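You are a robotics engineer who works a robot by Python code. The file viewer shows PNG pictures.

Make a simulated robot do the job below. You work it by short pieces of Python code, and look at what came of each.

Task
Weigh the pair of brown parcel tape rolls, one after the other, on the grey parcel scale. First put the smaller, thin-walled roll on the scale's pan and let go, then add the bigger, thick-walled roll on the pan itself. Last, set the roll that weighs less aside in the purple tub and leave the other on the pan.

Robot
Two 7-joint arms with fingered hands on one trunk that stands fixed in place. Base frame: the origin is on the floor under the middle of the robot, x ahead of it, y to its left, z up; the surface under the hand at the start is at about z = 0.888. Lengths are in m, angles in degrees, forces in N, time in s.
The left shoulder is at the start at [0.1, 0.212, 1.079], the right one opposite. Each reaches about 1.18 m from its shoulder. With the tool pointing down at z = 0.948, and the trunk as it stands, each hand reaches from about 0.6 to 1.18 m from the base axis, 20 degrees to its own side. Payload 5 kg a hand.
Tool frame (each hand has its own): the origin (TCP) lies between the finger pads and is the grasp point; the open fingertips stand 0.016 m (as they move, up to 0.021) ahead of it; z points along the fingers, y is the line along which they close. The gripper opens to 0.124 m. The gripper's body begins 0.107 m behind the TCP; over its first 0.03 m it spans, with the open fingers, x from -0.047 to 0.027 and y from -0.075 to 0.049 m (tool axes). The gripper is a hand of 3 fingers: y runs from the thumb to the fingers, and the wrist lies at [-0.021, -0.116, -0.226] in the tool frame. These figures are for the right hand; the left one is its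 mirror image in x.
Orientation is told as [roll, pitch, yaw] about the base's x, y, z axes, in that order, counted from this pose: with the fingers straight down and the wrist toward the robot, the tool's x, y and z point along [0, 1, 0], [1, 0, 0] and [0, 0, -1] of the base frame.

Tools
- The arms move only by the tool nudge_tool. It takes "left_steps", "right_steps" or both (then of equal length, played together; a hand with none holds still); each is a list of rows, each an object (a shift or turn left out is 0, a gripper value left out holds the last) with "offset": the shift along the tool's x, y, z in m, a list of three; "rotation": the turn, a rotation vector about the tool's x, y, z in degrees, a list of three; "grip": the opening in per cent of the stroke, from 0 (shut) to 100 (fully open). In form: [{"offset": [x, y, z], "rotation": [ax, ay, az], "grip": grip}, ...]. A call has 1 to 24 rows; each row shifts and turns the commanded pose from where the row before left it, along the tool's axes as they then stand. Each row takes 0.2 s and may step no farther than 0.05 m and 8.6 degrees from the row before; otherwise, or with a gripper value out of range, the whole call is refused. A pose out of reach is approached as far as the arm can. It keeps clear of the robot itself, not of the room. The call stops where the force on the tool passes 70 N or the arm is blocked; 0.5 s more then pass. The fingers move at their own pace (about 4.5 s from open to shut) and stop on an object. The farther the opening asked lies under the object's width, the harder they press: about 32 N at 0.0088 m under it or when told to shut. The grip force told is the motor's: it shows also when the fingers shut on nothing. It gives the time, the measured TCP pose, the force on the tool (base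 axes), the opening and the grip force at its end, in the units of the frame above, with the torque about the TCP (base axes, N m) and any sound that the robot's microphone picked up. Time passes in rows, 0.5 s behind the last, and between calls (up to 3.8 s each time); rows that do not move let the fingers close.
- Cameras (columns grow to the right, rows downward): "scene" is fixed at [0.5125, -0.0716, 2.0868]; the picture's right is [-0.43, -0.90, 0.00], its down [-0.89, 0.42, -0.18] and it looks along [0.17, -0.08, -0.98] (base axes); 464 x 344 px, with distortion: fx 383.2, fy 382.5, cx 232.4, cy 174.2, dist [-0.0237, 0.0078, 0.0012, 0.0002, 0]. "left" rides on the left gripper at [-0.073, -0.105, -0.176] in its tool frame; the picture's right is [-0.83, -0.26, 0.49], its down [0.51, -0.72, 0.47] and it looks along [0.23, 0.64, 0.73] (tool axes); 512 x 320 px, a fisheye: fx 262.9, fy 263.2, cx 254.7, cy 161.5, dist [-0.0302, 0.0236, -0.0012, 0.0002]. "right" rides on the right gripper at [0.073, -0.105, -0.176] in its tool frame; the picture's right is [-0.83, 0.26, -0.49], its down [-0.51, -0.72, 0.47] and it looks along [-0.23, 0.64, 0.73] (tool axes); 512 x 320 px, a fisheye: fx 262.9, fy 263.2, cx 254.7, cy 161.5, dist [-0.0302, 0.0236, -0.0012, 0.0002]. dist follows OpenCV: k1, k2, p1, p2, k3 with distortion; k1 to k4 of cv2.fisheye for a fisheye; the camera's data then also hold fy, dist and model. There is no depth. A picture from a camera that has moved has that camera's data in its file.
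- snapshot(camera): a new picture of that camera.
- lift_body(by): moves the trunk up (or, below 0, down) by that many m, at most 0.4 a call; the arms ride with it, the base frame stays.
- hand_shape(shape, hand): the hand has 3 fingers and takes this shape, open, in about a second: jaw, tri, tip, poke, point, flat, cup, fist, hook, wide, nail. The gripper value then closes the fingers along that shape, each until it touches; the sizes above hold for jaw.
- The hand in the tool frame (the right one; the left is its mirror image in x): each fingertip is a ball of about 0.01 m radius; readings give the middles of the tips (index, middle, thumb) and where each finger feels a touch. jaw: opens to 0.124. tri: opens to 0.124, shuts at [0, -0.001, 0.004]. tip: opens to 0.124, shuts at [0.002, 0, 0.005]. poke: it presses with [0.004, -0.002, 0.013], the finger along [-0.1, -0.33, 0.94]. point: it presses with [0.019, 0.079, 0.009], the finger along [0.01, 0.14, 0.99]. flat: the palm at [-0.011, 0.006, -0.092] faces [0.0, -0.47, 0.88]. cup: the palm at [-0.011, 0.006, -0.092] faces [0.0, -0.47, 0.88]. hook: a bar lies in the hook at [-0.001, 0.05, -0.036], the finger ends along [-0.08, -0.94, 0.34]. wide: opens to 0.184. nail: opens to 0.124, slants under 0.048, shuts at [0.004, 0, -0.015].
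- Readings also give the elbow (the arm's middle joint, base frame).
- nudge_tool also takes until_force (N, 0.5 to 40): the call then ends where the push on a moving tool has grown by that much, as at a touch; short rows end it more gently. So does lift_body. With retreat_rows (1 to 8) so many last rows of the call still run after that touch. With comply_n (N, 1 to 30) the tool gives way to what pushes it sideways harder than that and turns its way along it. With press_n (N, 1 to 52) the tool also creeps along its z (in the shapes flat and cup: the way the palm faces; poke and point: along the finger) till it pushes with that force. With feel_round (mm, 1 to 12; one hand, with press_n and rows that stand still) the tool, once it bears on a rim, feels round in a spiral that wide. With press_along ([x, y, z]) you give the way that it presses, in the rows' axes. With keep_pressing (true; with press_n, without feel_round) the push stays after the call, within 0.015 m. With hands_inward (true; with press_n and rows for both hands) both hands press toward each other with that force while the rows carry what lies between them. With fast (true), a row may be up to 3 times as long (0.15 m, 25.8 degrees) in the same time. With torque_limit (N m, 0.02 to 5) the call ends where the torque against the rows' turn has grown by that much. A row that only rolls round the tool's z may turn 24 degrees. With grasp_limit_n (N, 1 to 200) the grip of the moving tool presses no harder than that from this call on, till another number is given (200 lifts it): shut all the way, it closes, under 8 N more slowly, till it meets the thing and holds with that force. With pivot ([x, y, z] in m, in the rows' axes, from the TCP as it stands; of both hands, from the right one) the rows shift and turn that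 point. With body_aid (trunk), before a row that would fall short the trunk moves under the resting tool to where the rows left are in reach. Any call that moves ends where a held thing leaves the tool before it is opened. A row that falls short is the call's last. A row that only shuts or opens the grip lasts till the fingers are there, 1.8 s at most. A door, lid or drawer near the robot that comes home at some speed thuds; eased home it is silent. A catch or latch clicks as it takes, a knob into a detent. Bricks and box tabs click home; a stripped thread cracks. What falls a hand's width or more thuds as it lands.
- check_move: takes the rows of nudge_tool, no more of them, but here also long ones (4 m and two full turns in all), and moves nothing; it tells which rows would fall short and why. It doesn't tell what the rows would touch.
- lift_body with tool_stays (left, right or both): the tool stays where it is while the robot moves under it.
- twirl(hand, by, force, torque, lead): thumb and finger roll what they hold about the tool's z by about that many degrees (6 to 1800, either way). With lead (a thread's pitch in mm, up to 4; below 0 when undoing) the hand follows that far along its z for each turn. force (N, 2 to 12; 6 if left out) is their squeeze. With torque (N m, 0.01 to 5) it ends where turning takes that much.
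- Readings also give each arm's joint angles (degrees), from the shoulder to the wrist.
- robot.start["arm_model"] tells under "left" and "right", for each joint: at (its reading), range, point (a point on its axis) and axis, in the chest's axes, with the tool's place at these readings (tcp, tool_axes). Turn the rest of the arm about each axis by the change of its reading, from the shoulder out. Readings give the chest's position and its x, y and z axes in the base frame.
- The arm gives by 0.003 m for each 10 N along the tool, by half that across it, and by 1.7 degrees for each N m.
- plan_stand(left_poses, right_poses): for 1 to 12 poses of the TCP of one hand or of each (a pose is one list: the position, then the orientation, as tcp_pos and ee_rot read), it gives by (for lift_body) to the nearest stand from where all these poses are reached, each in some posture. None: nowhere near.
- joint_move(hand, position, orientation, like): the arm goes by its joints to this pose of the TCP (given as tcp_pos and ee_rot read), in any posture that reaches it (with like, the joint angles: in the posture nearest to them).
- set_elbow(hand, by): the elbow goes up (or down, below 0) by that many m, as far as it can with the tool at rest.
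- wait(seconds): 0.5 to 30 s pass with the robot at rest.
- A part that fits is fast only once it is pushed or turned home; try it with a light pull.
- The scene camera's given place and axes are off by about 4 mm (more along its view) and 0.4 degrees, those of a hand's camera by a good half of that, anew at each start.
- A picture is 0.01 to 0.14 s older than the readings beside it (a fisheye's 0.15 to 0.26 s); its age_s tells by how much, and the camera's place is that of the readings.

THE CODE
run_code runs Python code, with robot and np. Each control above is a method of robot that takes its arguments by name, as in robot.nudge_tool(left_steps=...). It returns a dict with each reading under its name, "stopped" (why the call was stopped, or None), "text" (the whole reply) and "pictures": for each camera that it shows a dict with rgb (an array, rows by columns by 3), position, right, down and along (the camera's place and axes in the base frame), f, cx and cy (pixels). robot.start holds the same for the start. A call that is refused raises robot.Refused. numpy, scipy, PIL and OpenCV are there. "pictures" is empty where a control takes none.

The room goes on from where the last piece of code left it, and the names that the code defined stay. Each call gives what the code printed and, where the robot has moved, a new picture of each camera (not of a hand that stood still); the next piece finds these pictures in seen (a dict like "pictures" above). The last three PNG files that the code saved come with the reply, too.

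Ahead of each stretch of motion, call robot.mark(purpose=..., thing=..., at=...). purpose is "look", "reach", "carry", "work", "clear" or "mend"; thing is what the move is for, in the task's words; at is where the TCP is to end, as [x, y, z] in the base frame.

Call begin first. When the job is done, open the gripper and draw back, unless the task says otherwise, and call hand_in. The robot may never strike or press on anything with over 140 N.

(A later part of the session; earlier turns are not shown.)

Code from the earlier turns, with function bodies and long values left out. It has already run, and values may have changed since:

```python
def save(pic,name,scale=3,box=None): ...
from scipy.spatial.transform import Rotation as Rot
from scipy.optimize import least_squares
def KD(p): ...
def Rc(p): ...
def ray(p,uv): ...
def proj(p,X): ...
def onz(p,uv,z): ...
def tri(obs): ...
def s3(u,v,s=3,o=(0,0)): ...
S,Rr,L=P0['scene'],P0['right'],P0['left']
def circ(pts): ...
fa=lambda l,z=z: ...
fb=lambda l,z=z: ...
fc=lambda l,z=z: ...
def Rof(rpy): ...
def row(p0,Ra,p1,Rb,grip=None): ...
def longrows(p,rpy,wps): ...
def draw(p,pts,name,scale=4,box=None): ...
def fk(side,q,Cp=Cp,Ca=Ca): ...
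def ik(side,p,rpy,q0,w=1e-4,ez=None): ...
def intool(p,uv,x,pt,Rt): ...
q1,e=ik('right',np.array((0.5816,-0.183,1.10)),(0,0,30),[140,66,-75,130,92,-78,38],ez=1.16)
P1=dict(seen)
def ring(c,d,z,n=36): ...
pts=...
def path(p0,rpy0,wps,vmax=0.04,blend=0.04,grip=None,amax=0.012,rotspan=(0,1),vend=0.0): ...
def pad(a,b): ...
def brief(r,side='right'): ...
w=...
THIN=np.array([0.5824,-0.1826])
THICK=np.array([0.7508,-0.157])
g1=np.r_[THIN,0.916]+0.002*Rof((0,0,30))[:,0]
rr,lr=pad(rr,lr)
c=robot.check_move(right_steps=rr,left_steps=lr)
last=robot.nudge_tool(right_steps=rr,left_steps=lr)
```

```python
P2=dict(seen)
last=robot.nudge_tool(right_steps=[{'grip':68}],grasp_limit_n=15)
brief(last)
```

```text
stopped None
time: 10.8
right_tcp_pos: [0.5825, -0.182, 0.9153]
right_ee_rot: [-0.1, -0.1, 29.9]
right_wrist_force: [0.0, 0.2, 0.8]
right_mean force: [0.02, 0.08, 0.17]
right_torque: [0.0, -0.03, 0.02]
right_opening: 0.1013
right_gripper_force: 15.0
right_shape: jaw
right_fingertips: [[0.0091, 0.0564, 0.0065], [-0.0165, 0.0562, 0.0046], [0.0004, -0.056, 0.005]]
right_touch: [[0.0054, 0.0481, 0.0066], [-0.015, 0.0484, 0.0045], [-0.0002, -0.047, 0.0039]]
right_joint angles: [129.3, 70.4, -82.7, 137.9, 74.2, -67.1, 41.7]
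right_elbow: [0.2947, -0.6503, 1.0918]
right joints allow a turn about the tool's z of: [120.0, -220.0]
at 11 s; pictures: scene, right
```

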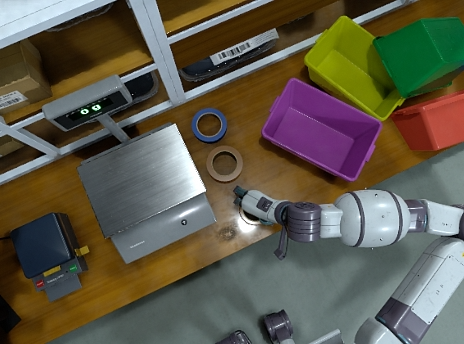

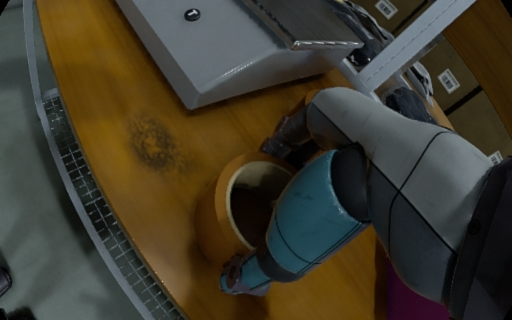

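```python
L2=P2['left'];S2=P2['scene']
print('pan far left',tri([(S2,(77,167)),(L2,(347,184)),(Rr,s3(140,78))]))
print('pan near left',tri([(S2,(104.5,237.5)),(L2,(415,250)),(P1['right'],(132,15))]))
A=np.array([0.785,0.155])
p=last['right_tcp_pos']
rr,Q=path(p,last['right_ee_rot'],([(p[0],p[1],1.08),(A[0],A[1],1.08),(A[0],A[1],1.033)],(0,0,30)),vmax=0.04,amax=0.008,blend=[0.08,0.04])
print(len(rr));print(Q.round(3))
c=robot.check_move(right_steps=rr);print(c['text'])
assert 'every row' in c['text']
robot.mark(purpose='carry',thing='smaller, thin-walled roll',at=[A[0],A[1],1.021])
last=robot.nudge_tool(right_steps=rr);brief(last)
```

```text
pan far left (array([0.9106, 0.2409, 0.9957]), [array([0. , 0.3]), array([0.5, 0.9]), array([ 0.9, -0.8])])
pan near left (array([0.6896, 0.2448, 0.9922]), [array([-0.1, -0.4]), array([1.4, 3. ]), array([ 2.7, -0.5])])
19
[[ 0.582 -0.182  0.915]
 [ 0.582 -0.182  0.92 ]
 [ 0.582 -0.182  0.932]
 [ 0.582 -0.182  0.953]
 [ 0.582 -0.182  0.981]
 [ 0.583 -0.181  1.017]
 [ 0.59  -0.17   1.053]
 [ 0.607 -0.142  1.075]
 [ 0.627 -0.108  1.08 ]
 [ 0.647 -0.074  1.08 ]
 [ 0.668 -0.04   1.08 ]
 [ 0.688 -0.007  1.08 ]
 [ 0.708  0.027  1.08 ]
 [ 0.729  0.061  1.08 ]
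 [ 0.749  0.095  1.08 ]
 [ 0.768  0.126  1.08 ]
 [ 0.781  0.148  1.068]
 [ 0.785  0.154  1.05 ]
 [ 0.785  0.155  1.038]
 [ 0.785  0.155  1.033]]
every row is in reach
right fingertips at the last pose, as now bent (base frame): [[0.827, 0.192, 1.028], [0.84, 0.17, 1.029], [0.735, 0.128, 1.029]]
stopped None
time: 15.1
right_tcp_pos: [0.784, 0.1569, 1.0332]
right_ee_rot: [0.3, 0.1, 30.0]
right_wrist_force: [-0.2, -0.3, -1.6]
right_torque: [0.05, -0.01, 0.01]
right_opening: 0.0965
right_gripper_force: 14.4
right_shape: jaw
right_fingertips: [[0.0093, 0.0542, 0.0063], [-0.0149, 0.0548, 0.0047], [0.0004, -0.056, 0.0044]]
right_touch: [[0.0055, 0.0478, 0.0056], [-0.0151, 0.0474, 0.0058], [-0.0015, -0.0475, 0.0038]]
right_joint angles: [138.6, 19.0, -83.7, 93.1, 75.6, -73.4, 47.6]
right_elbow: [0.555, -0.3309, 1.1794]
right joints allow a turn about the tool's z of: [150.0, -130.0]
at 15 s; pictures: scene, right
```

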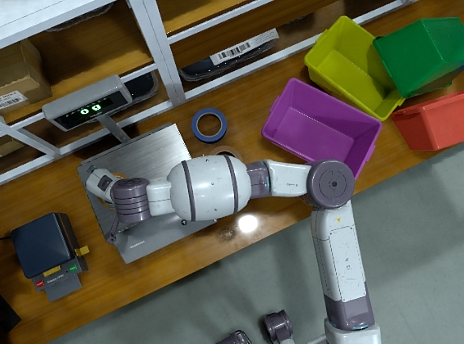

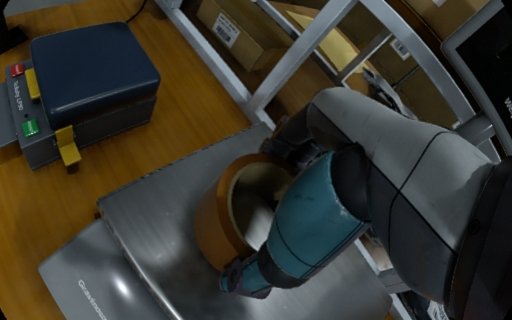

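```python
last=robot.nudge_tool(right_steps=[{'offset':[0,0,0.003]}]*2+[{'offset':[0,0,0.0015]}]*9,until_force=2.5);brief(last)
sn=robot.snapshot(camera='left')['pictures']['left'];save(sn,'a.png',3)
```

```text
stopped stopped in row 10 (right hand): the force on the tool changed by as much as was asked; the commanded pose now lies on the row's line, as far along as the tool got
time: 17.5
right_tcp_pos: [0.7834, 0.1558, 1.0213]
right_ee_rot: [0.1, -0.1, 30.1]
right_wrist_force: [0.6, 0.1, 0.5]
right_torque: [0.0, -0.04, 0.02]
right_opening: 0.0931
right_gripper_force: 14.6
right_shape: jaw
right_fingertips: [[0.0083, 0.0536, 0.0057], [-0.0159, 0.0549, 0.0048], [0.0009, -0.0561, 0.0042]]
right_touch: [[0.0058, 0.0468, 0.0058], [-0.0152, 0.0482, 0.0045], [-0.0004, -0.0479, 0.0039]]
right_joint angles: [137.6, 19.2, -84.0, 93.8, 74.3, -73.0, 48.1]
right_elbow: [0.5539, -0.3353, 1.1697]
right joints allow a turn about the tool's z of: [150.0, -130.0]
stopped in row 10 (right hand): the force on the tool changed by as much as was asked; the commanded pose now lies on the row's line, as far along as the tool got
at 18 s; pictures: scene, right, a.png
```

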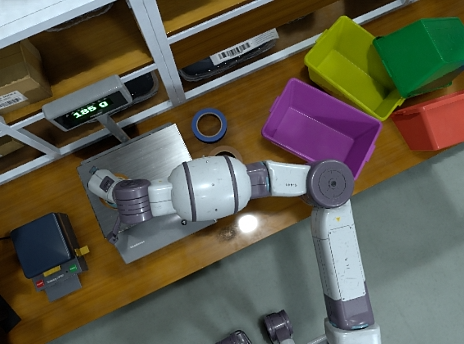

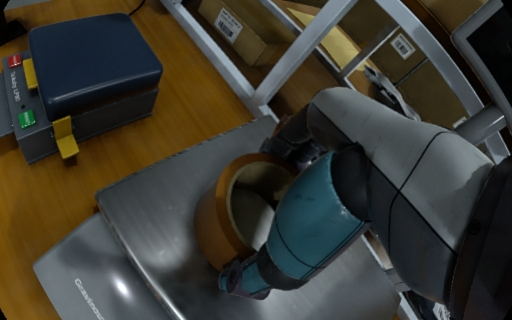

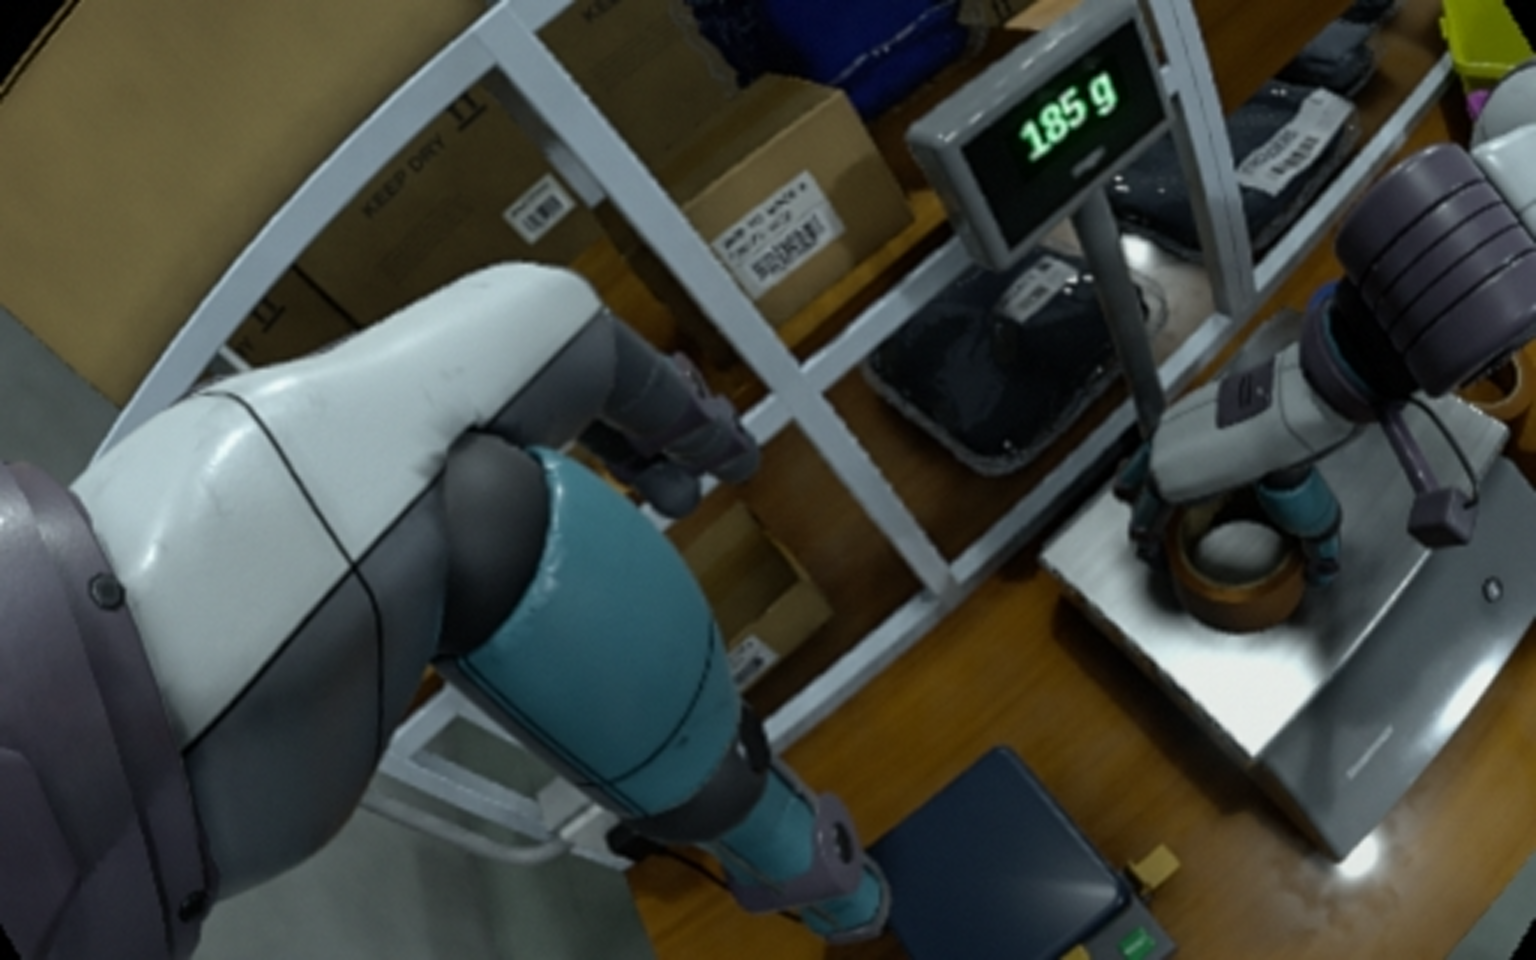

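```python
pA=np.array(last['right_tcp_pos'])
robot.mark(purpose='clear',thing='smaller, thin-walled roll',at=[pA[0],pA[1],1.085])
rr,Q=path(pA,last['right_ee_rot'],([(pA[0],pA[1],1.085)],(0,0,30)),vmax=0.03,amax=0.012)
last=robot.nudge_tool(right_steps=[{'grip':100}]+rr);brief(last)
assert last['stopped'] is None
Y2=26
g2=np.r_[THICK,0.918]+0.002*Rof((0,0,Y2))[:,0]-0.001*Rof((0,0,Y2))[:,1]
rr,Q=path(last['right_tcp_pos'],last['right_ee_rot'],([(g2[0],g2[1],1.085),(g2[0],g2[1],0.972)],(0,0,Y2)),vmax=0.045,amax=0.01,blend=0.06)
print(Q.round(3))
c=robot.check_move(right_steps=rr);print(c['text'])
assert 'every row' in c['text']
robot.mark(purpose='reach',thing='bigger, thick-walled roll',at=g2.tolist())
last=robot.nudge_tool(right_steps=rr);brief(last)
sn=robot.snapshot(camera='left')['pictures']['left'];save(sn,'a.png',5,(290,0,512,260))
sr=robot.snapshot(camera='right')['pictures']['right']
draw(sr,np.r_[ring(THICK,.1125,.936),ring(THICK,.076,.936),ring(THICK,.1125,.888,24)],'b.png',5,(130,90,340,320))
```

```text
stopped None
time: 20.5
right_tcp_pos: [0.7836, 0.1566, 1.085]
right_ee_rot: [0.3, 0.1, 30.0]
right_wrist_force: [0.3, -0.6, -0.3]
right_torque: [-0.01, 0.0, -0.04]
right_opening: 0.1175
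right_gripper_force: 0.0
right_shape: jaw
right_fingertips: [[0.008, 0.0662, 0.0048], [-0.0151, 0.072, 0.0049], [0.0001, -0.072, 0.0018]]
right_joint angles: [141.7, 18.0, -81.5, 90.1, 79.0, -76.1, 45.2]
right_elbow: [0.5494, -0.3223, 1.2013]
right joints allow a turn about the tool's z of: [140.0, -120.0]
[[ 0.784  0.157  1.085]
 [ 0.783  0.151  1.085]
 [ 0.781  0.137  1.085]
 [ 0.779  0.114  1.085]
 [ 0.775  0.082  1.085]
 [ 0.771  0.041  1.085]
 [ 0.766 -0.002  1.085]
 [ 0.761 -0.044  1.085]
 [ 0.757 -0.087  1.085]
 [ 0.752 -0.129  1.078]
 [ 0.749 -0.153  1.047]
 [ 0.749 -0.156  1.015]
 [ 0.749 -0.156  0.991]
 [ 0.749 -0.156  0.977]
 [ 0.749 -0.156  0.972]]
every row is in reach
right fingertips at the last pose, as now bent (base frame): [[0.806, -0.121, 0.967], [0.822, -0.14, 0.967], [0.685, -0.189, 0.97]]
stopped None
time: 23.8
right_tcp_pos: [0.7506, -0.1567, 0.9734]
right_ee_rot: [-0.1, -0.1, 26.1]
right_wrist_force: [0.5, -0.2, 0.3]
right_torque: [0.0, 0.01, -0.03]
right_opening: 0.1175
right_gripper_force: 0.0
right_shape: jaw
right_fingertips: [[0.008, 0.0662, 0.0048], [-0.0151, 0.072, 0.0049], [0.0001, -0.072, 0.0018]]
right_joint angles: [130.9, 54.6, -80.7, 113.2, 76.8, -69.9, 35.1]
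right_elbow: [0.4035, -0.5795, 1.1088]
right joints allow a turn about the tool's z of: [160.0, -190.0]
at 25 s; pictures: scene, right, a.png, b.png
```

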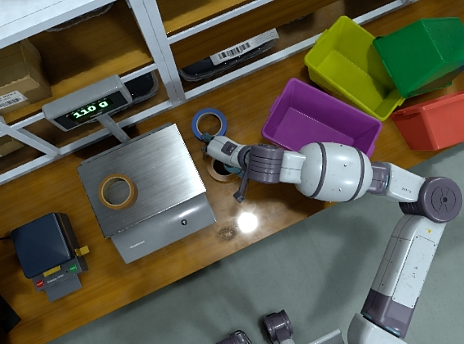

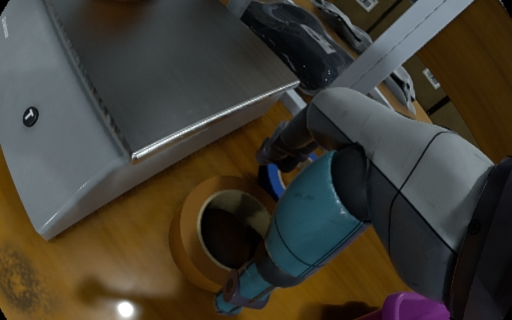

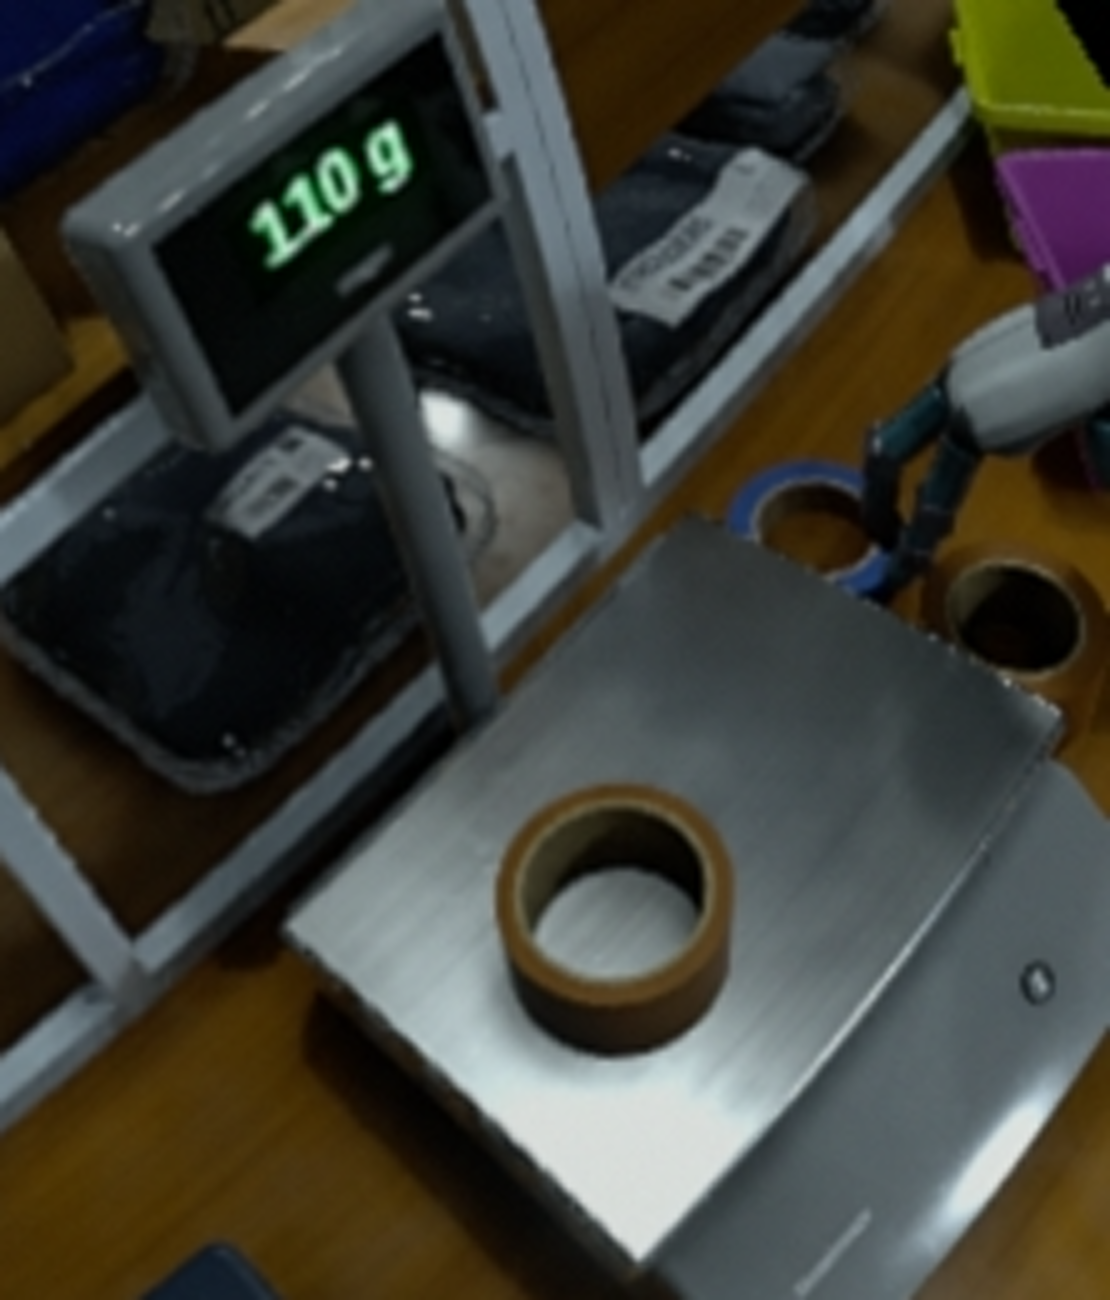

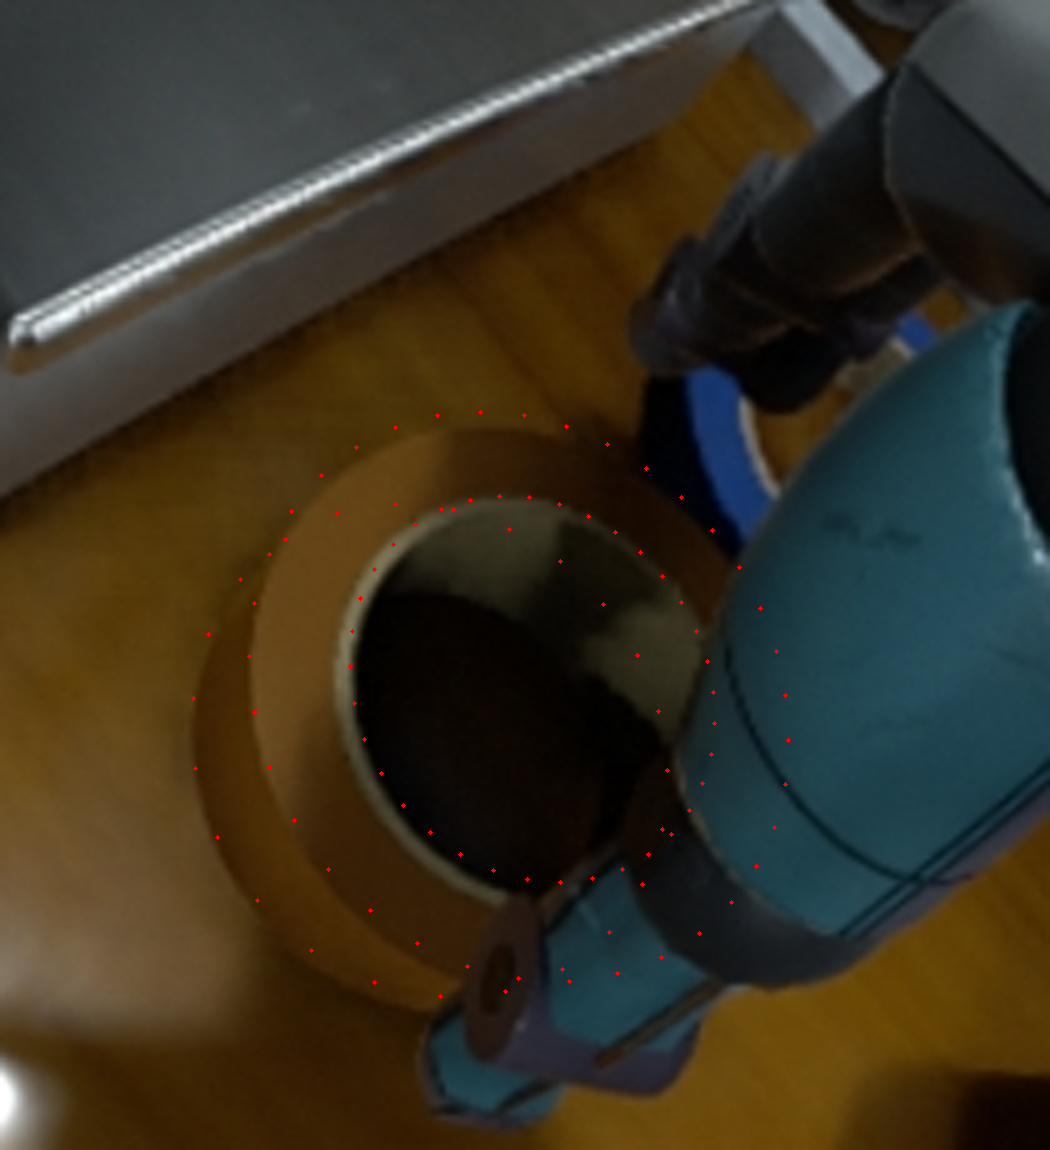

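```python
from scipy.ndimage import map_coordinates, gaussian_filter
from scipy.optimize import minimize
def fitcore(p,c0,z,angs=None,d=0.079):
    # bright cardboard core ring on the top face
    im=p['rgb'].astype(float);g=gaussian_filter(im[...,2]*1.0+im[...,1]*0.5,0.5)
    a=np.radians(np.arange(0,360,6) if angs is None else angs);pts=[]
    for t in a:
        r=np.linspace(d/2-0.006,d/2+0.006,49)
        X=np.c_[c0[0]+r*np.cos(t),c0[1]+r*np.sin(t),np.full(49,z)];uv=proj(p,X)
        v=map_coordinates(g,[uv[:,1],uv[:,0]],order=3);i=v.argmax()
        if 4<i<44 and v[i]-max(v[:i].min(),v[i:].min())>8: pts.append(X[i])
    pts=np.array(pts)
    s=least_squares(lambda x:np.linalg.norm(pts[:,:2]-x[:2],axis=1)-x[2]/2,[c0[0],c0[1],d],loss='cauchy',f_scale=0.0004)
    return s.x,len(pts),np.median(abs(s.fun))
pt=np.array(last['right_tcp_pos']);Rt=Rof(last['right_ee_rot'])
for z_ in (0.933,0.936,0.939):
    x,n,e=fitcore(sr,THICK-[0.001,0.001],z_);print(z_,x,n,e,'tool',Rt.T@(np.r_[x[:2],z_]-pt))
o=[onz(sr,s3(u,v,5,(130,90)),0.936) for u,v in [(252,680),(290,532),(380,450),(480,428),(580,446),(660,494),(725,565),(290,820),(370,925),(450,975)]]
print(circ(o))
print('P1',fitcore(P1['right'],THICK,0.936),fitcore(P1['right'],THIN,0.936))
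print('P0',fitcore(Rr,THICK,0.936),fitcore(L,THICK,0.936),fitcore(S,THICK,0.936))
x,n,e=fitcore(P2['right'],THIN,0.936);print('thin at grasp',x,n,e,Rof((0,0,29.9)).T@(np.r_[x[:2],.936]-[0.5824,-0.1819,0.9154]))
print('thin on pan',fitcore(sn,A,1.042),fitcore(seen['scene'],A,1.042))
```

```text
0.933 [ 0.7507 -0.16    0.0801] 41 0.00012891601837788924 tool [-0.0029 -0.0015  0.0404]
0.936 [ 0.7488 -0.1596  0.0789] 35 9.299807357375511e-05 tool [-0.0018 -0.003   0.0374]
0.939 [ 0.7469 -0.1592  0.0776] 35 8.08611718768476e-05 tool [-0.0006 -0.0045  0.0344]
(array([ 0.7486, -0.1592]), np.float64(0.1112), array([-0.0002,  0.0001,  0.0002, -0.    ,  0.0003, -0.    , -0.0003, -0.0005,  0.0001,  0.0003]))
P1 (array([ 0.7525, -0.1557,  0.0794]), 52, np.float64(0.00017700242424310147)) (array([ 0.5831, -0.1835,  0.0789]), 60, np.float64(0.0001517832379730466))
P0 (array([ 0.75  , -0.1562,  0.079 ]), 60, np.float64(0.00010837598179975691)) (array([ 0.7503, -0.1585,  0.079 ]), 60, np.float64(0.0001130945420321286)) (array([ 0.7496, -0.157 ,  0.081 ]), 37, np.float64(0.00026076021036248315))
thin at grasp [ 0.5819 -0.1857  0.0792] 27 7.596879611383722e-05 [-0.0031 -0.0023 -0.0206]
thin on pan (array([0.787 , 0.1538, 0.0784]), 39, np.float64(0.00012044952220095773)) (array([0.7856, 0.1546, 0.0787]), 60, np.float64(0.00020376200839308453))
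at 25 s; pictures: none, as the robot has not moved
```

```python
PA=np.array([0.786,0.1543])
g2=pt+Rt@np.array([0,-0.0005,0]);g2[2]=0.917
rr,Q=path(pt,last['right_ee_rot'],([g2],last['right_ee_rot']),vmax=0.01,amax=0.01,grip=100)
robot.mark(purpose='reach',thing='bigger, thick-walled roll',at=g2.tolist())
last=robot.nudge_tool(right_steps=rr,until_force=5);brief(last)
if last['stopped'] is None:
    last=robot.nudge_tool(right_steps=[{'grip':76}],grasp_limit_n=18);brief(last)
```

```text
stopped None
time: 27.5
right_tcp_pos: [0.7493, -0.158, 0.9154]
right_ee_rot: [-0.1, -0.1, 26.1]
right_wrist_force: [0.7, 0.2, 0.7]
right_torque: [0.0, 0.01, 0.02]
right_opening: 0.1169
right_gripper_force: 0.0
right_shape: jaw
right_fingertips: [[0.0086, 0.0723, 0.0027], [-0.0151, 0.072, 0.0049], [0.0004, -0.0731, 0.0023]]
right_touch: [[0.0078, 0.0545, -0.0201], -, [0.0009, -0.0548, -0.0203]]
right_joint angles: [127.2, 55.6, -83.2, 114.7, 72.2, -65.9, 36.6]
right_elbow: [0.4003, -0.5855, 1.0872]
right joints allow a turn about the tool's z of: [140.0, -200.0]
stopped None
time: 28.9
right_tcp_pos: [0.7494, -0.158, 0.9153]
right_ee_rot: [-0.3, -0.1, 25.9]
right_wrist_force: [0.0, 0.8, 1.6]
right_mean force: [-0.46, -0.07, 0.85]
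right_torque: [-0.04, 0.07, 0.01]
right_opening: 0.1069
right_gripper_force: 18.0
right_shape: jaw
right_fingertips: [[0.0088, 0.0657, 0.0046], [-0.0157, 0.0628, 0.0048], [0.001, -0.063, 0.0038]]
right_touch: [[0.0082, 0.0551, -0.0205], [-0.0149, 0.0553, 0.0052], [-0.0001, -0.0537, -0.0202]]
right_joint angles: [127.2, 55.6, -83.2, 114.7, 72.2, -66.0, 36.6]
right_elbow: [0.4003, -0.5855, 1.0872]
right joints allow a turn about the tool's z of: [140.0, -200.0]
at 29 s; pictures: scene, right
```

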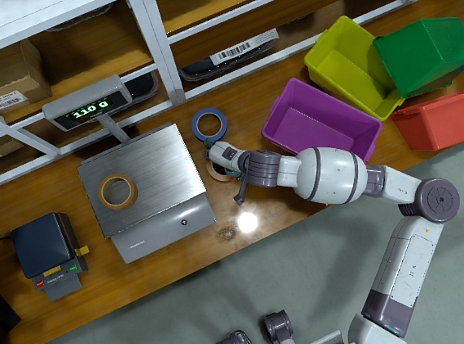

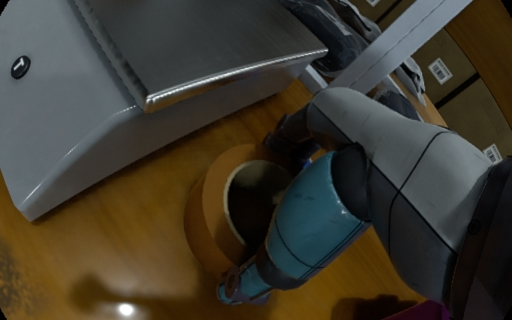

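```python
B=np.array([0.795,0.012])
p=last['right_tcp_pos']
rr,Q=path(p,last['right_ee_rot'],([(p[0],p[1],1.065),(B[0],B[1],1.065),(B[0],B[1],1.032)],(0,0,26)),vmax=0.03,amax=0.005,blend=[0.045,0.03])
print(len(rr));print(Q.round(3))
c=robot.check_move(right_steps=rr);print(c['text'])
assert 'every row' in c['text']
robot.mark(purpose='carry',thing='bigger, thick-walled roll',at=[B[0],B[1],1.021])
last=robot.nudge_tool(right_steps=rr);brief(last)
sn=robot.snapshot(camera='left')['pictures']['left'];save(sn,'a.png',4,(290,0,512,260))
```

```text
17
[[ 0.749 -0.158  0.915]
 [ 0.749 -0.158  0.918]
 [ 0.749 -0.158  0.926]
 [ 0.749 -0.158  0.939]
 [ 0.749 -0.158  0.956]
 [ 0.749 -0.158  0.979]
 [ 0.749 -0.158  1.006]
 [ 0.75  -0.156  1.036]
 [ 0.754 -0.14   1.059]
 [ 0.762 -0.112  1.065]
 [ 0.769 -0.084  1.065]
 [ 0.777 -0.055  1.065]
 [ 0.784 -0.028  1.065]
 [ 0.79  -0.007  1.064]
 [ 0.794  0.007  1.054]
 [ 0.795  0.011  1.043]
 [ 0.795  0.012  1.035]
 [ 0.795  0.012  1.032]]
every row is in reach
right fingertips at the last pose, as now bent (base frame): [[0.85, 0.05, 1.027], [0.858, 0.026, 1.027], [0.738, -0.015, 1.028]]
stopped None
time: 32.9
right_tcp_pos: [0.7945, 0.0135, 1.0315]
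right_ee_rot: [-0.3, 0.0, 25.9]
right_wrist_force: [0.3, 0.2, -2.2]
right_torque: [-0.01, -0.02, -0.01]
right_opening: 0.1092
right_gripper_force: 18.1
right_shape: jaw
right_fingertips: [[0.0079, 0.0658, 0.0045], [-0.0154, 0.063, 0.0065], [0.0026, -0.0635, 0.004]]
right_touch: [[0.008, 0.0561, -0.02], [-0.014, 0.055, 0.0063], [0.0009, -0.0531, -0.0193]]
right_joint angles: [136.1, 33.4, -81.9, 100.4, 75.7, -74.5, 43.5]
right_elbow: [0.5099, -0.4442, 1.1612]
right joints allow a turn about the tool's z of: [160.0, -180.0]
at 33 s; pictures: scene, right, a.png
```

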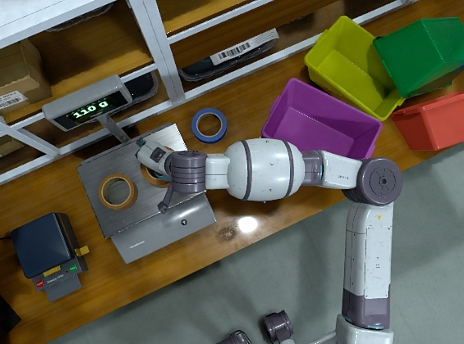

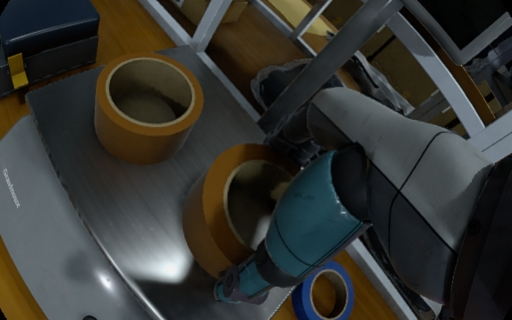

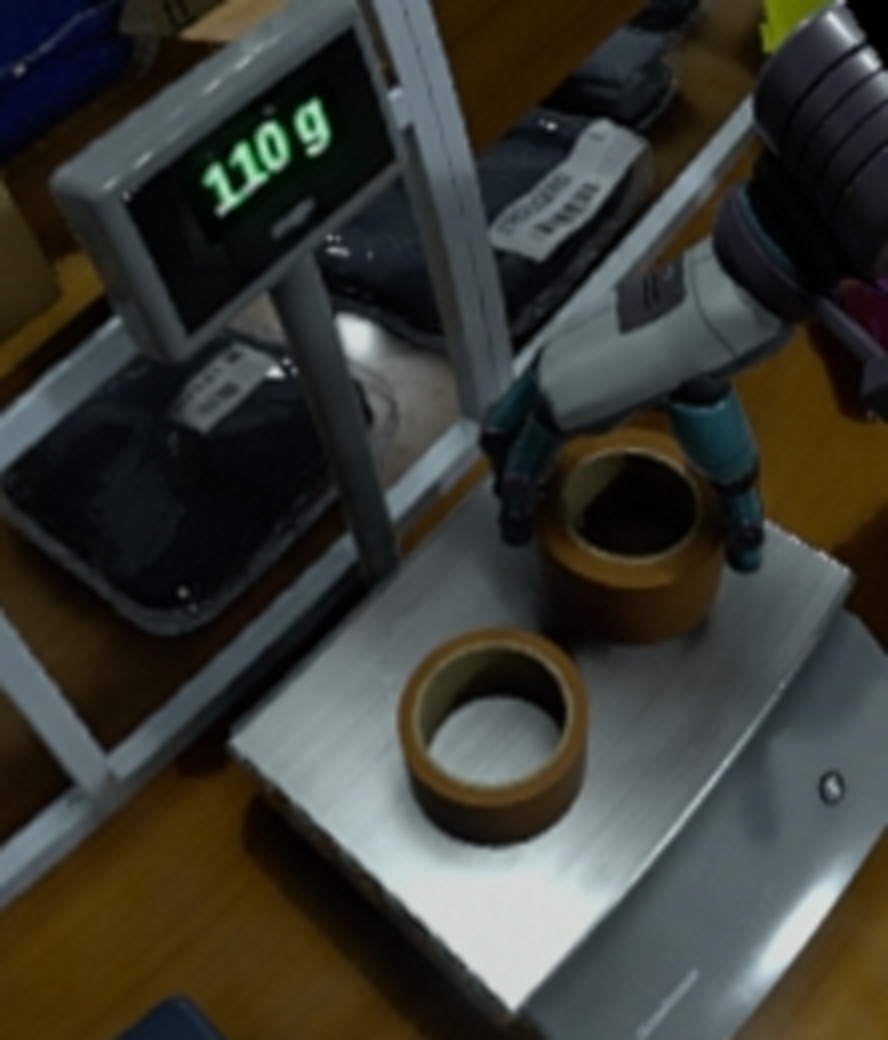

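```python
last=robot.nudge_tool(right_steps=[{'offset':[0,0,0.003]}]*2+[{'offset':[0,0,0.0015]}]*8,until_force=3.0);brief(last)
sn=robot.snapshot(camera='left')['pictures']['left'];save(sn,'a.png',4,(290,0,512,260))
```

```text
stopped stopped in row 8 (right hand): the force on the tool changed by as much as was asked; the commanded pose now lies on the row's line, as far along as the tool got
time: 34.9
right_tcp_pos: [0.7946, 0.0132, 1.0217]
right_ee_rot: [-0.3, 0.2, 26.2]
right_wrist_force: [0.7, -0.9, 0.5]
right_torque: [0.0, -0.04, 0.0]
right_opening: 0.1073
right_gripper_force: 17.8
right_shape: jaw
right_fingertips: [[0.0092, 0.0664, 0.0053], [-0.0164, 0.0618, 0.005], [-0.0005, -0.0641, 0.0045]]
right_touch: [[0.0076, 0.0551, -0.02], [-0.0156, 0.0555, 0.0052], [-0.0001, -0.0539, -0.0201]]
right_joint angles: [135.3, 33.5, -82.0, 101.0, 74.7, -74.1, 43.9]
right_elbow: [0.5091, -0.4467, 1.1556]
right joints allow a turn about the tool's z of: [160.0, -180.0]
stopped in row 8 (right hand): the force on the tool changed by as much as was asked; the commanded pose now lies on the row's line, as far along as the tool got
at 35 s; pictures: scene, right, a.png
```

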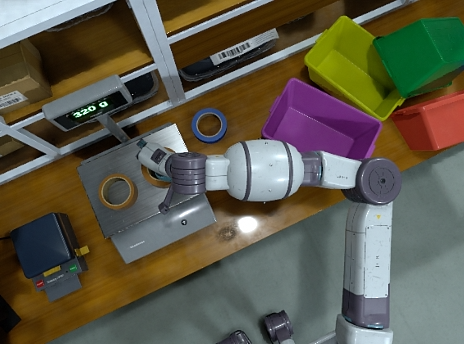

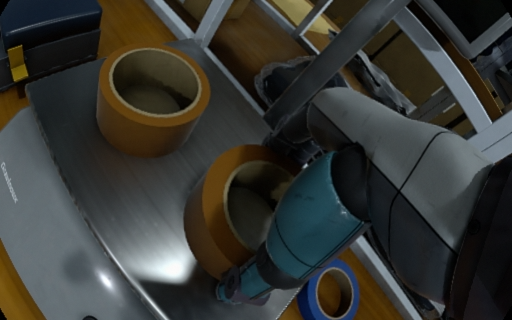

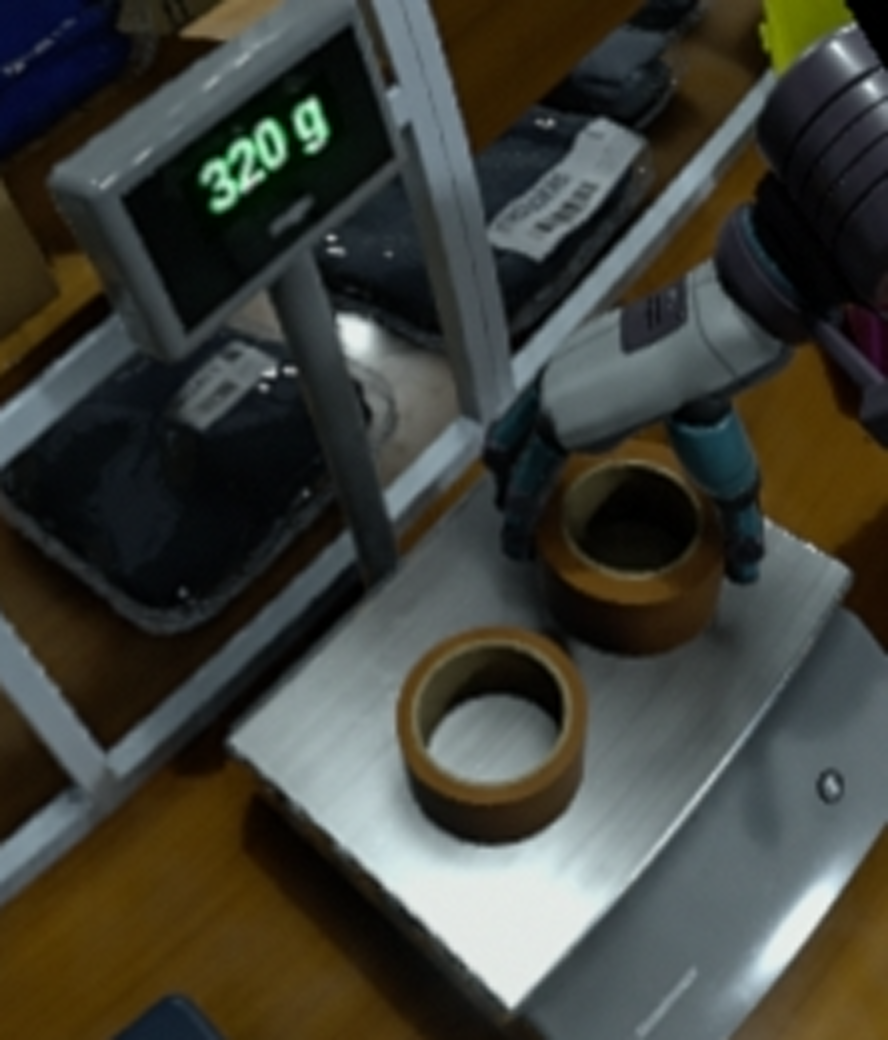

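```python
pB=np.array(last['right_tcp_pos'])
robot.mark(purpose='clear',thing='bigger, thick-walled roll',at=[pB[0],pB[1],1.085])
rr,Q=path(pB,last['right_ee_rot'],([(pB[0],pB[1],1.085)],last['right_ee_rot']),vmax=0.02,amax=0.005)
last=robot.nudge_tool(right_steps=[{'grip':100}]+rr);brief(last)
sn=robot.snapshot(camera='left')['pictures']['left'];save(sn,'a.png',4,(290,0,512,260))
last=robot.wait(seconds=1.5)
sn=robot.snapshot(camera='left')['pictures']['left'];save(sn,'b.png',4,(290,0,512,260))
```

```text
stopped None
time: 39.1
right_tcp_pos: [0.7956, 0.0124, 1.0852]
right_ee_rot: [-0.2, 0.3, 26.2]
right_wrist_force: [0.4, -1.0, -0.1]
right_torque: [-0.01, 0.0, 0.01]
right_opening: 0.1142
right_gripper_force: 0.1
right_shape: jaw
right_fingertips: [[0.0076, 0.0705, 0.0033], [-0.0169, 0.0718, 0.0038], [-0.0002, -0.0725, 0.002]]
right_joint angles: [139.1, 32.2, -79.5, 97.5, 79.1, -77.7, 41.3]
right_elbow: [0.5127, -0.436, 1.1847]
right joints allow a turn about the tool's z of: [160.0, -130.0]
at 41 s; pictures: scene, right, a.png, b.png
```

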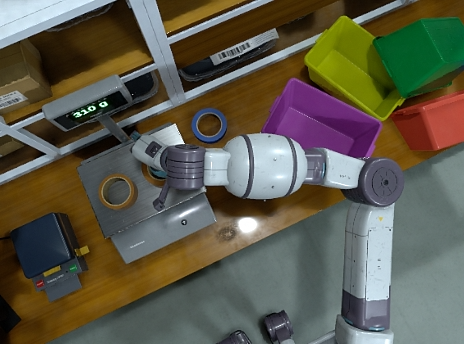

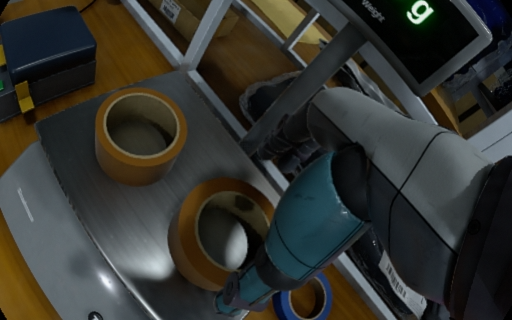

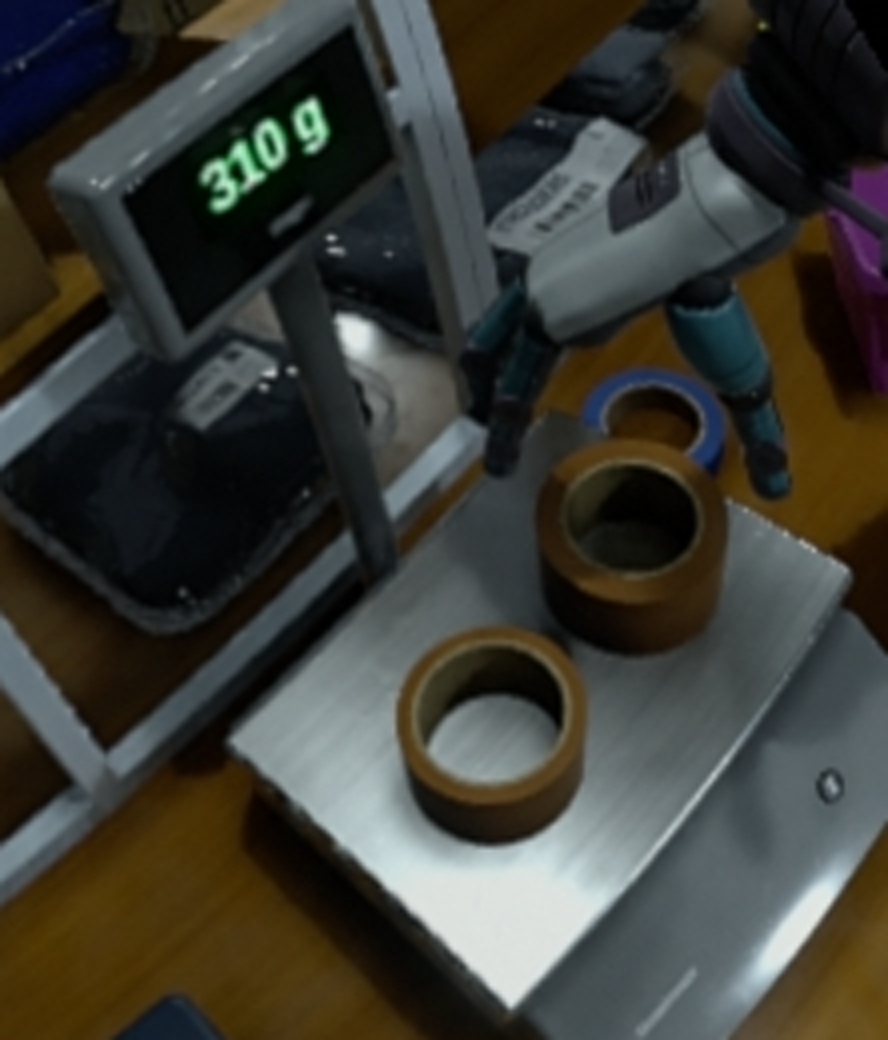

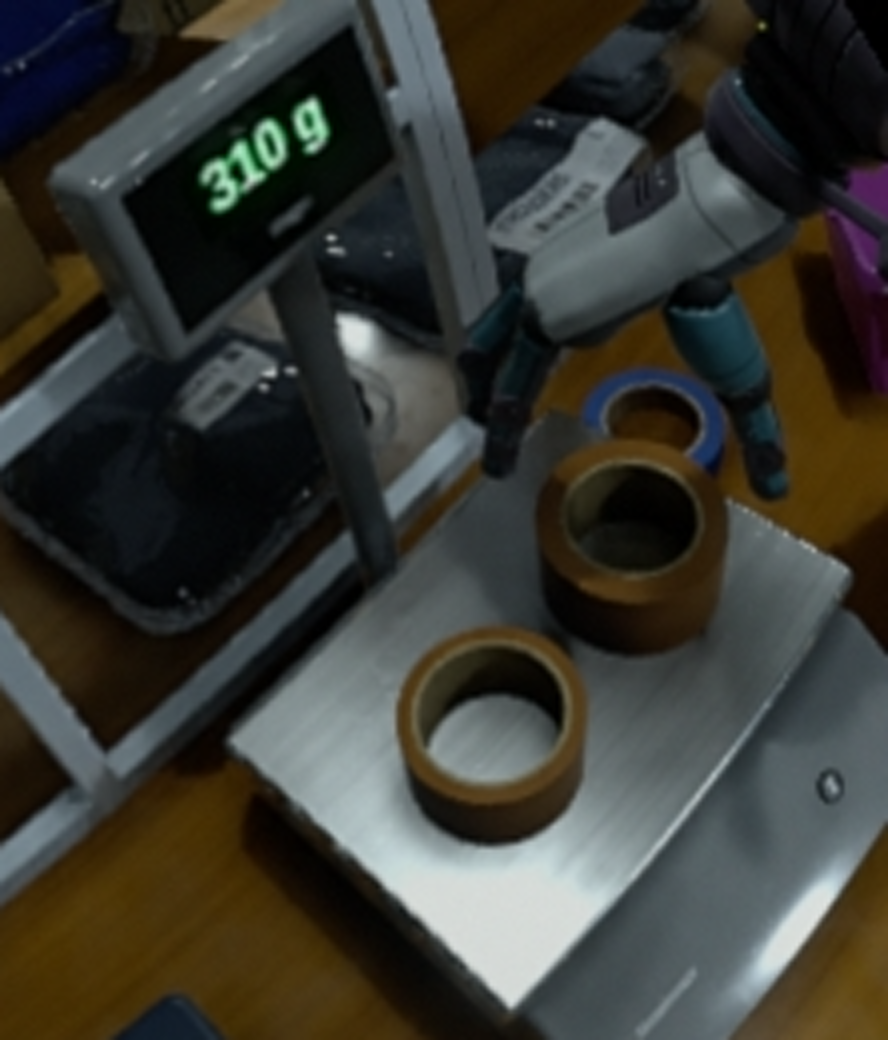

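```python
print(fitcore(seen['right'],PA,1.042),fitcore(sn,B,1.042))
g3=np.array([0.784,0.1555,1.0225])
rr,Q=path(last['right_tcp_pos'],last['right_ee_rot'],([(g3[0],g3[1],1.088),g3],(0,0,30)),vmax=0.035,amax=0.006,blend=0.03)
print(Q.round(3))
c=robot.check_move(right_steps=rr);print(c['text'])
assert 'every row' in c['text']
robot.mark(purpose='reach',thing='roll that weighs less (the thin-walled roll)',at=g3.tolist())
last=robot.nudge_tool(right_steps=rr);brief(last)
if last['stopped'] is None and np.linalg.norm(last['right_wrist_force'])<4:
    last=robot.nudge_tool(right_steps=[{'grip':68}],grasp_limit_n=15);brief(last)
S1=P1['scene']
rim=np.array([onz(S1,s3(u,v,5,(240,0)),1.028) for u,v in [(100,675),(258,381),(718,613),(570,917)]]);print(rim,rim.mean(0))
flo=np.array([onz(S1,s3(u,v,5,(240,0)),0.893) for u,v in [(250,535),(570,697)]]);print(flo)
d=rim[0]+rim[1]-rim[2]-rim[3];print(np.degrees(np.arctan2(d[1],d[0])))
```

```text
(array([0.7843, 0.154 , 0.0792]), 60, np.float64(7.452443547886073e-05)) (array([0.7969, 0.0133, 0.0786]), 55, np.float64(0.0001663980673339699))
[[0.796 0.012 1.085]
 [0.795 0.015 1.085]
 [0.795 0.024 1.085]
 [0.794 0.037 1.086]
 [0.792 0.056 1.086]
 [0.79  0.081 1.086]
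 [0.788 0.111 1.087]
 [0.785 0.14  1.085]
 [0.784 0.155 1.067]
 [0.784 0.156 1.048]
 [0.784 0.156 1.034]
 [0.784 0.156 1.026]
 [0.784 0.156 1.022]]
every row is in reach
right fingertips at the last pose, as now bent (base frame): [[0.841, 0.198, 1.02], [0.854, 0.178, 1.019], [0.72, 0.119, 1.021]]
stopped None
time: 46.2
right_tcp_pos: [0.7817, 0.1556, 1.0228]
right_ee_rot: [0.2, 0.0, 30.1]
right_wrist_force: [0.3, -0.2, 0.3]
right_torque: [-0.01, -0.01, 0.0]
right_opening: 0.1142
right_gripper_force: 0.1
right_shape: jaw
right_fingertips: [[0.0076, 0.0705, 0.0033], [-0.0169, 0.0718, 0.0038], [-0.0002, -0.0725, 0.002]]
right_joint angles: [135.8, 19.1, -82.7, 93.9, 73.1, -73.9, 47.8]
right_elbow: [0.5589, -0.3363, 1.166]
right joints allow a turn about the tool's z of: [150.0, -130.0]
stopped None
time: 47.6
right_tcp_pos: [0.7819, 0.1556, 1.0228]
right_ee_rot: [0.2, -0.1, 30.1]
right_wrist_force: [0.3, -0.5, -0.9]
right_mean force: [-0.08, 0.1, 0.02]
right_torque: [-0.01, -0.03, 0.0]
right_opening: 0.0919
right_gripper_force: 15.0
right_shape: jaw
right_fingertips: [[0.0091, 0.0579, 0.0047], [-0.0155, 0.0586, 0.0047], [-0.0004, -0.0526, 0.0041]]
right_touch: [[0.0062, 0.0494, 0.0057], [-0.0155, 0.0501, 0.0048], [-0.001, -0.0448, 0.0043]]
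right_joint angles: [135.8, 19.1, -82.7, 93.9, 73.1, -73.8, 47.8]
right_elbow: [0.5589, -0.3363, 1.166]
right joints allow a turn about the tool's z of: [150.0, -130.0]
[[ 0.7624 -0.2772  1.028 ]
 [ 0.8847 -0.442   1.028 ]
 [ 0.6423 -0.6174  1.028 ]
 [ 0.5226 -0.453   1.028 ]] [ 0.703  -0.4474  1.028 ]
[[ 0.8377 -0.4347  0.893 ]
 [ 0.6505 -0.5716  0.893 ]]
36.06555538281688
at 48 s; pictures: scene, right
```

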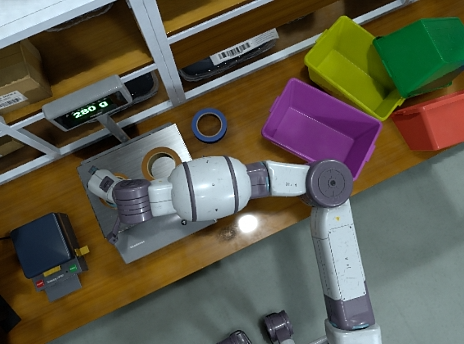

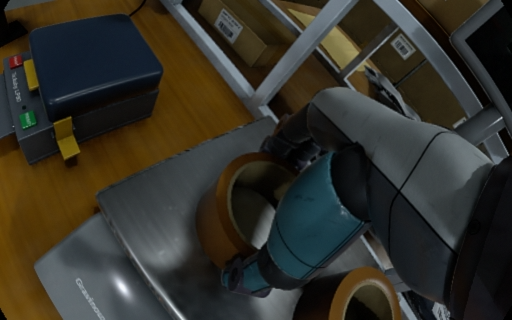

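```python
T=np.array([0.704,-0.446])
p=last['right_tcp_pos']
rr,Q=path(p,last['right_ee_rot'],([(p[0],p[1],1.112),(T[0],T[1],1.112),(T[0],T[1],0.95)],(0,0,36)),vmax=0.045,amax=0.009,blend=[0.04,0.06])
print(len(rr));print(Q.round(3))
c=robot.check_move(right_steps=rr);print(c['text'])
assert 'every row' in c['text']
robot.mark(purpose='carry',thing='roll that weighs less (the thin-walled roll)',at=[T[0],T[1],0.921])
last=robot.nudge_tool(right_steps=rr);brief(last)
```

```text
24
[[ 0.782  0.156  1.023]
 [ 0.782  0.156  1.028]
 [ 0.782  0.156  1.041]
 [ 0.782  0.156  1.063]
 [ 0.781  0.152  1.092]
 [ 0.778  0.122  1.112]
 [ 0.772  0.08   1.112]
 [ 0.766  0.037  1.112]
 [ 0.761 -0.006  1.112]
 [ 0.755 -0.049  1.112]
 [ 0.75  -0.092  1.112]
 [ 0.744 -0.135  1.112]
 [ 0.739 -0.178  1.112]
 [ 0.733 -0.22   1.112]
 [ 0.728 -0.263  1.112]
 [ 0.722 -0.306  1.112]
 [ 0.717 -0.349  1.112]
 [ 0.711 -0.392  1.112]
 [ 0.706 -0.431  1.097]
 [ 0.704 -0.446  1.058]
 [ 0.704 -0.446  1.02 ]
 [ 0.704 -0.446  0.99 ]
 [ 0.704 -0.446  0.968]
 [ 0.704 -0.446  0.955]
 [ 0.704 -0.446  0.95 ]]
every row is in reach
right fingertips at the last pose, as now bent (base frame): [[0.745, -0.405, 0.945], [0.761, -0.425, 0.945], [0.662, -0.477, 0.946]]
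stopped None
time: 52.8
right_tcp_pos: [0.704, -0.4446, 0.9496]
right_ee_rot: [0.4, -0.1, 35.8]
right_wrist_force: [0.1, 1.0, -0.8]
right_torque: [0.01, 0.02, 0.02]
right_opening: 0.0908
right_gripper_force: 15.2
right_shape: jaw
right_fingertips: [[0.0071, 0.0566, 0.0049], [-0.0155, 0.0586, 0.0047], [-0.0004, -0.0526, 0.0041]]
right_touch: [[0.0059, 0.0502, 0.0053], [-0.0158, 0.0499, 0.0053], [-0.0004, -0.0448, 0.0045]]
right_joint angles: [123.6, 80.3, -75.7, 104.6, 100.3, -65.2, -12.2]
right_elbow: [0.2149, -0.6794, 1.0886]
right joints allow a turn about the tool's z of: [180.0, -160.0]
at 53 s; pictures: scene, right
```

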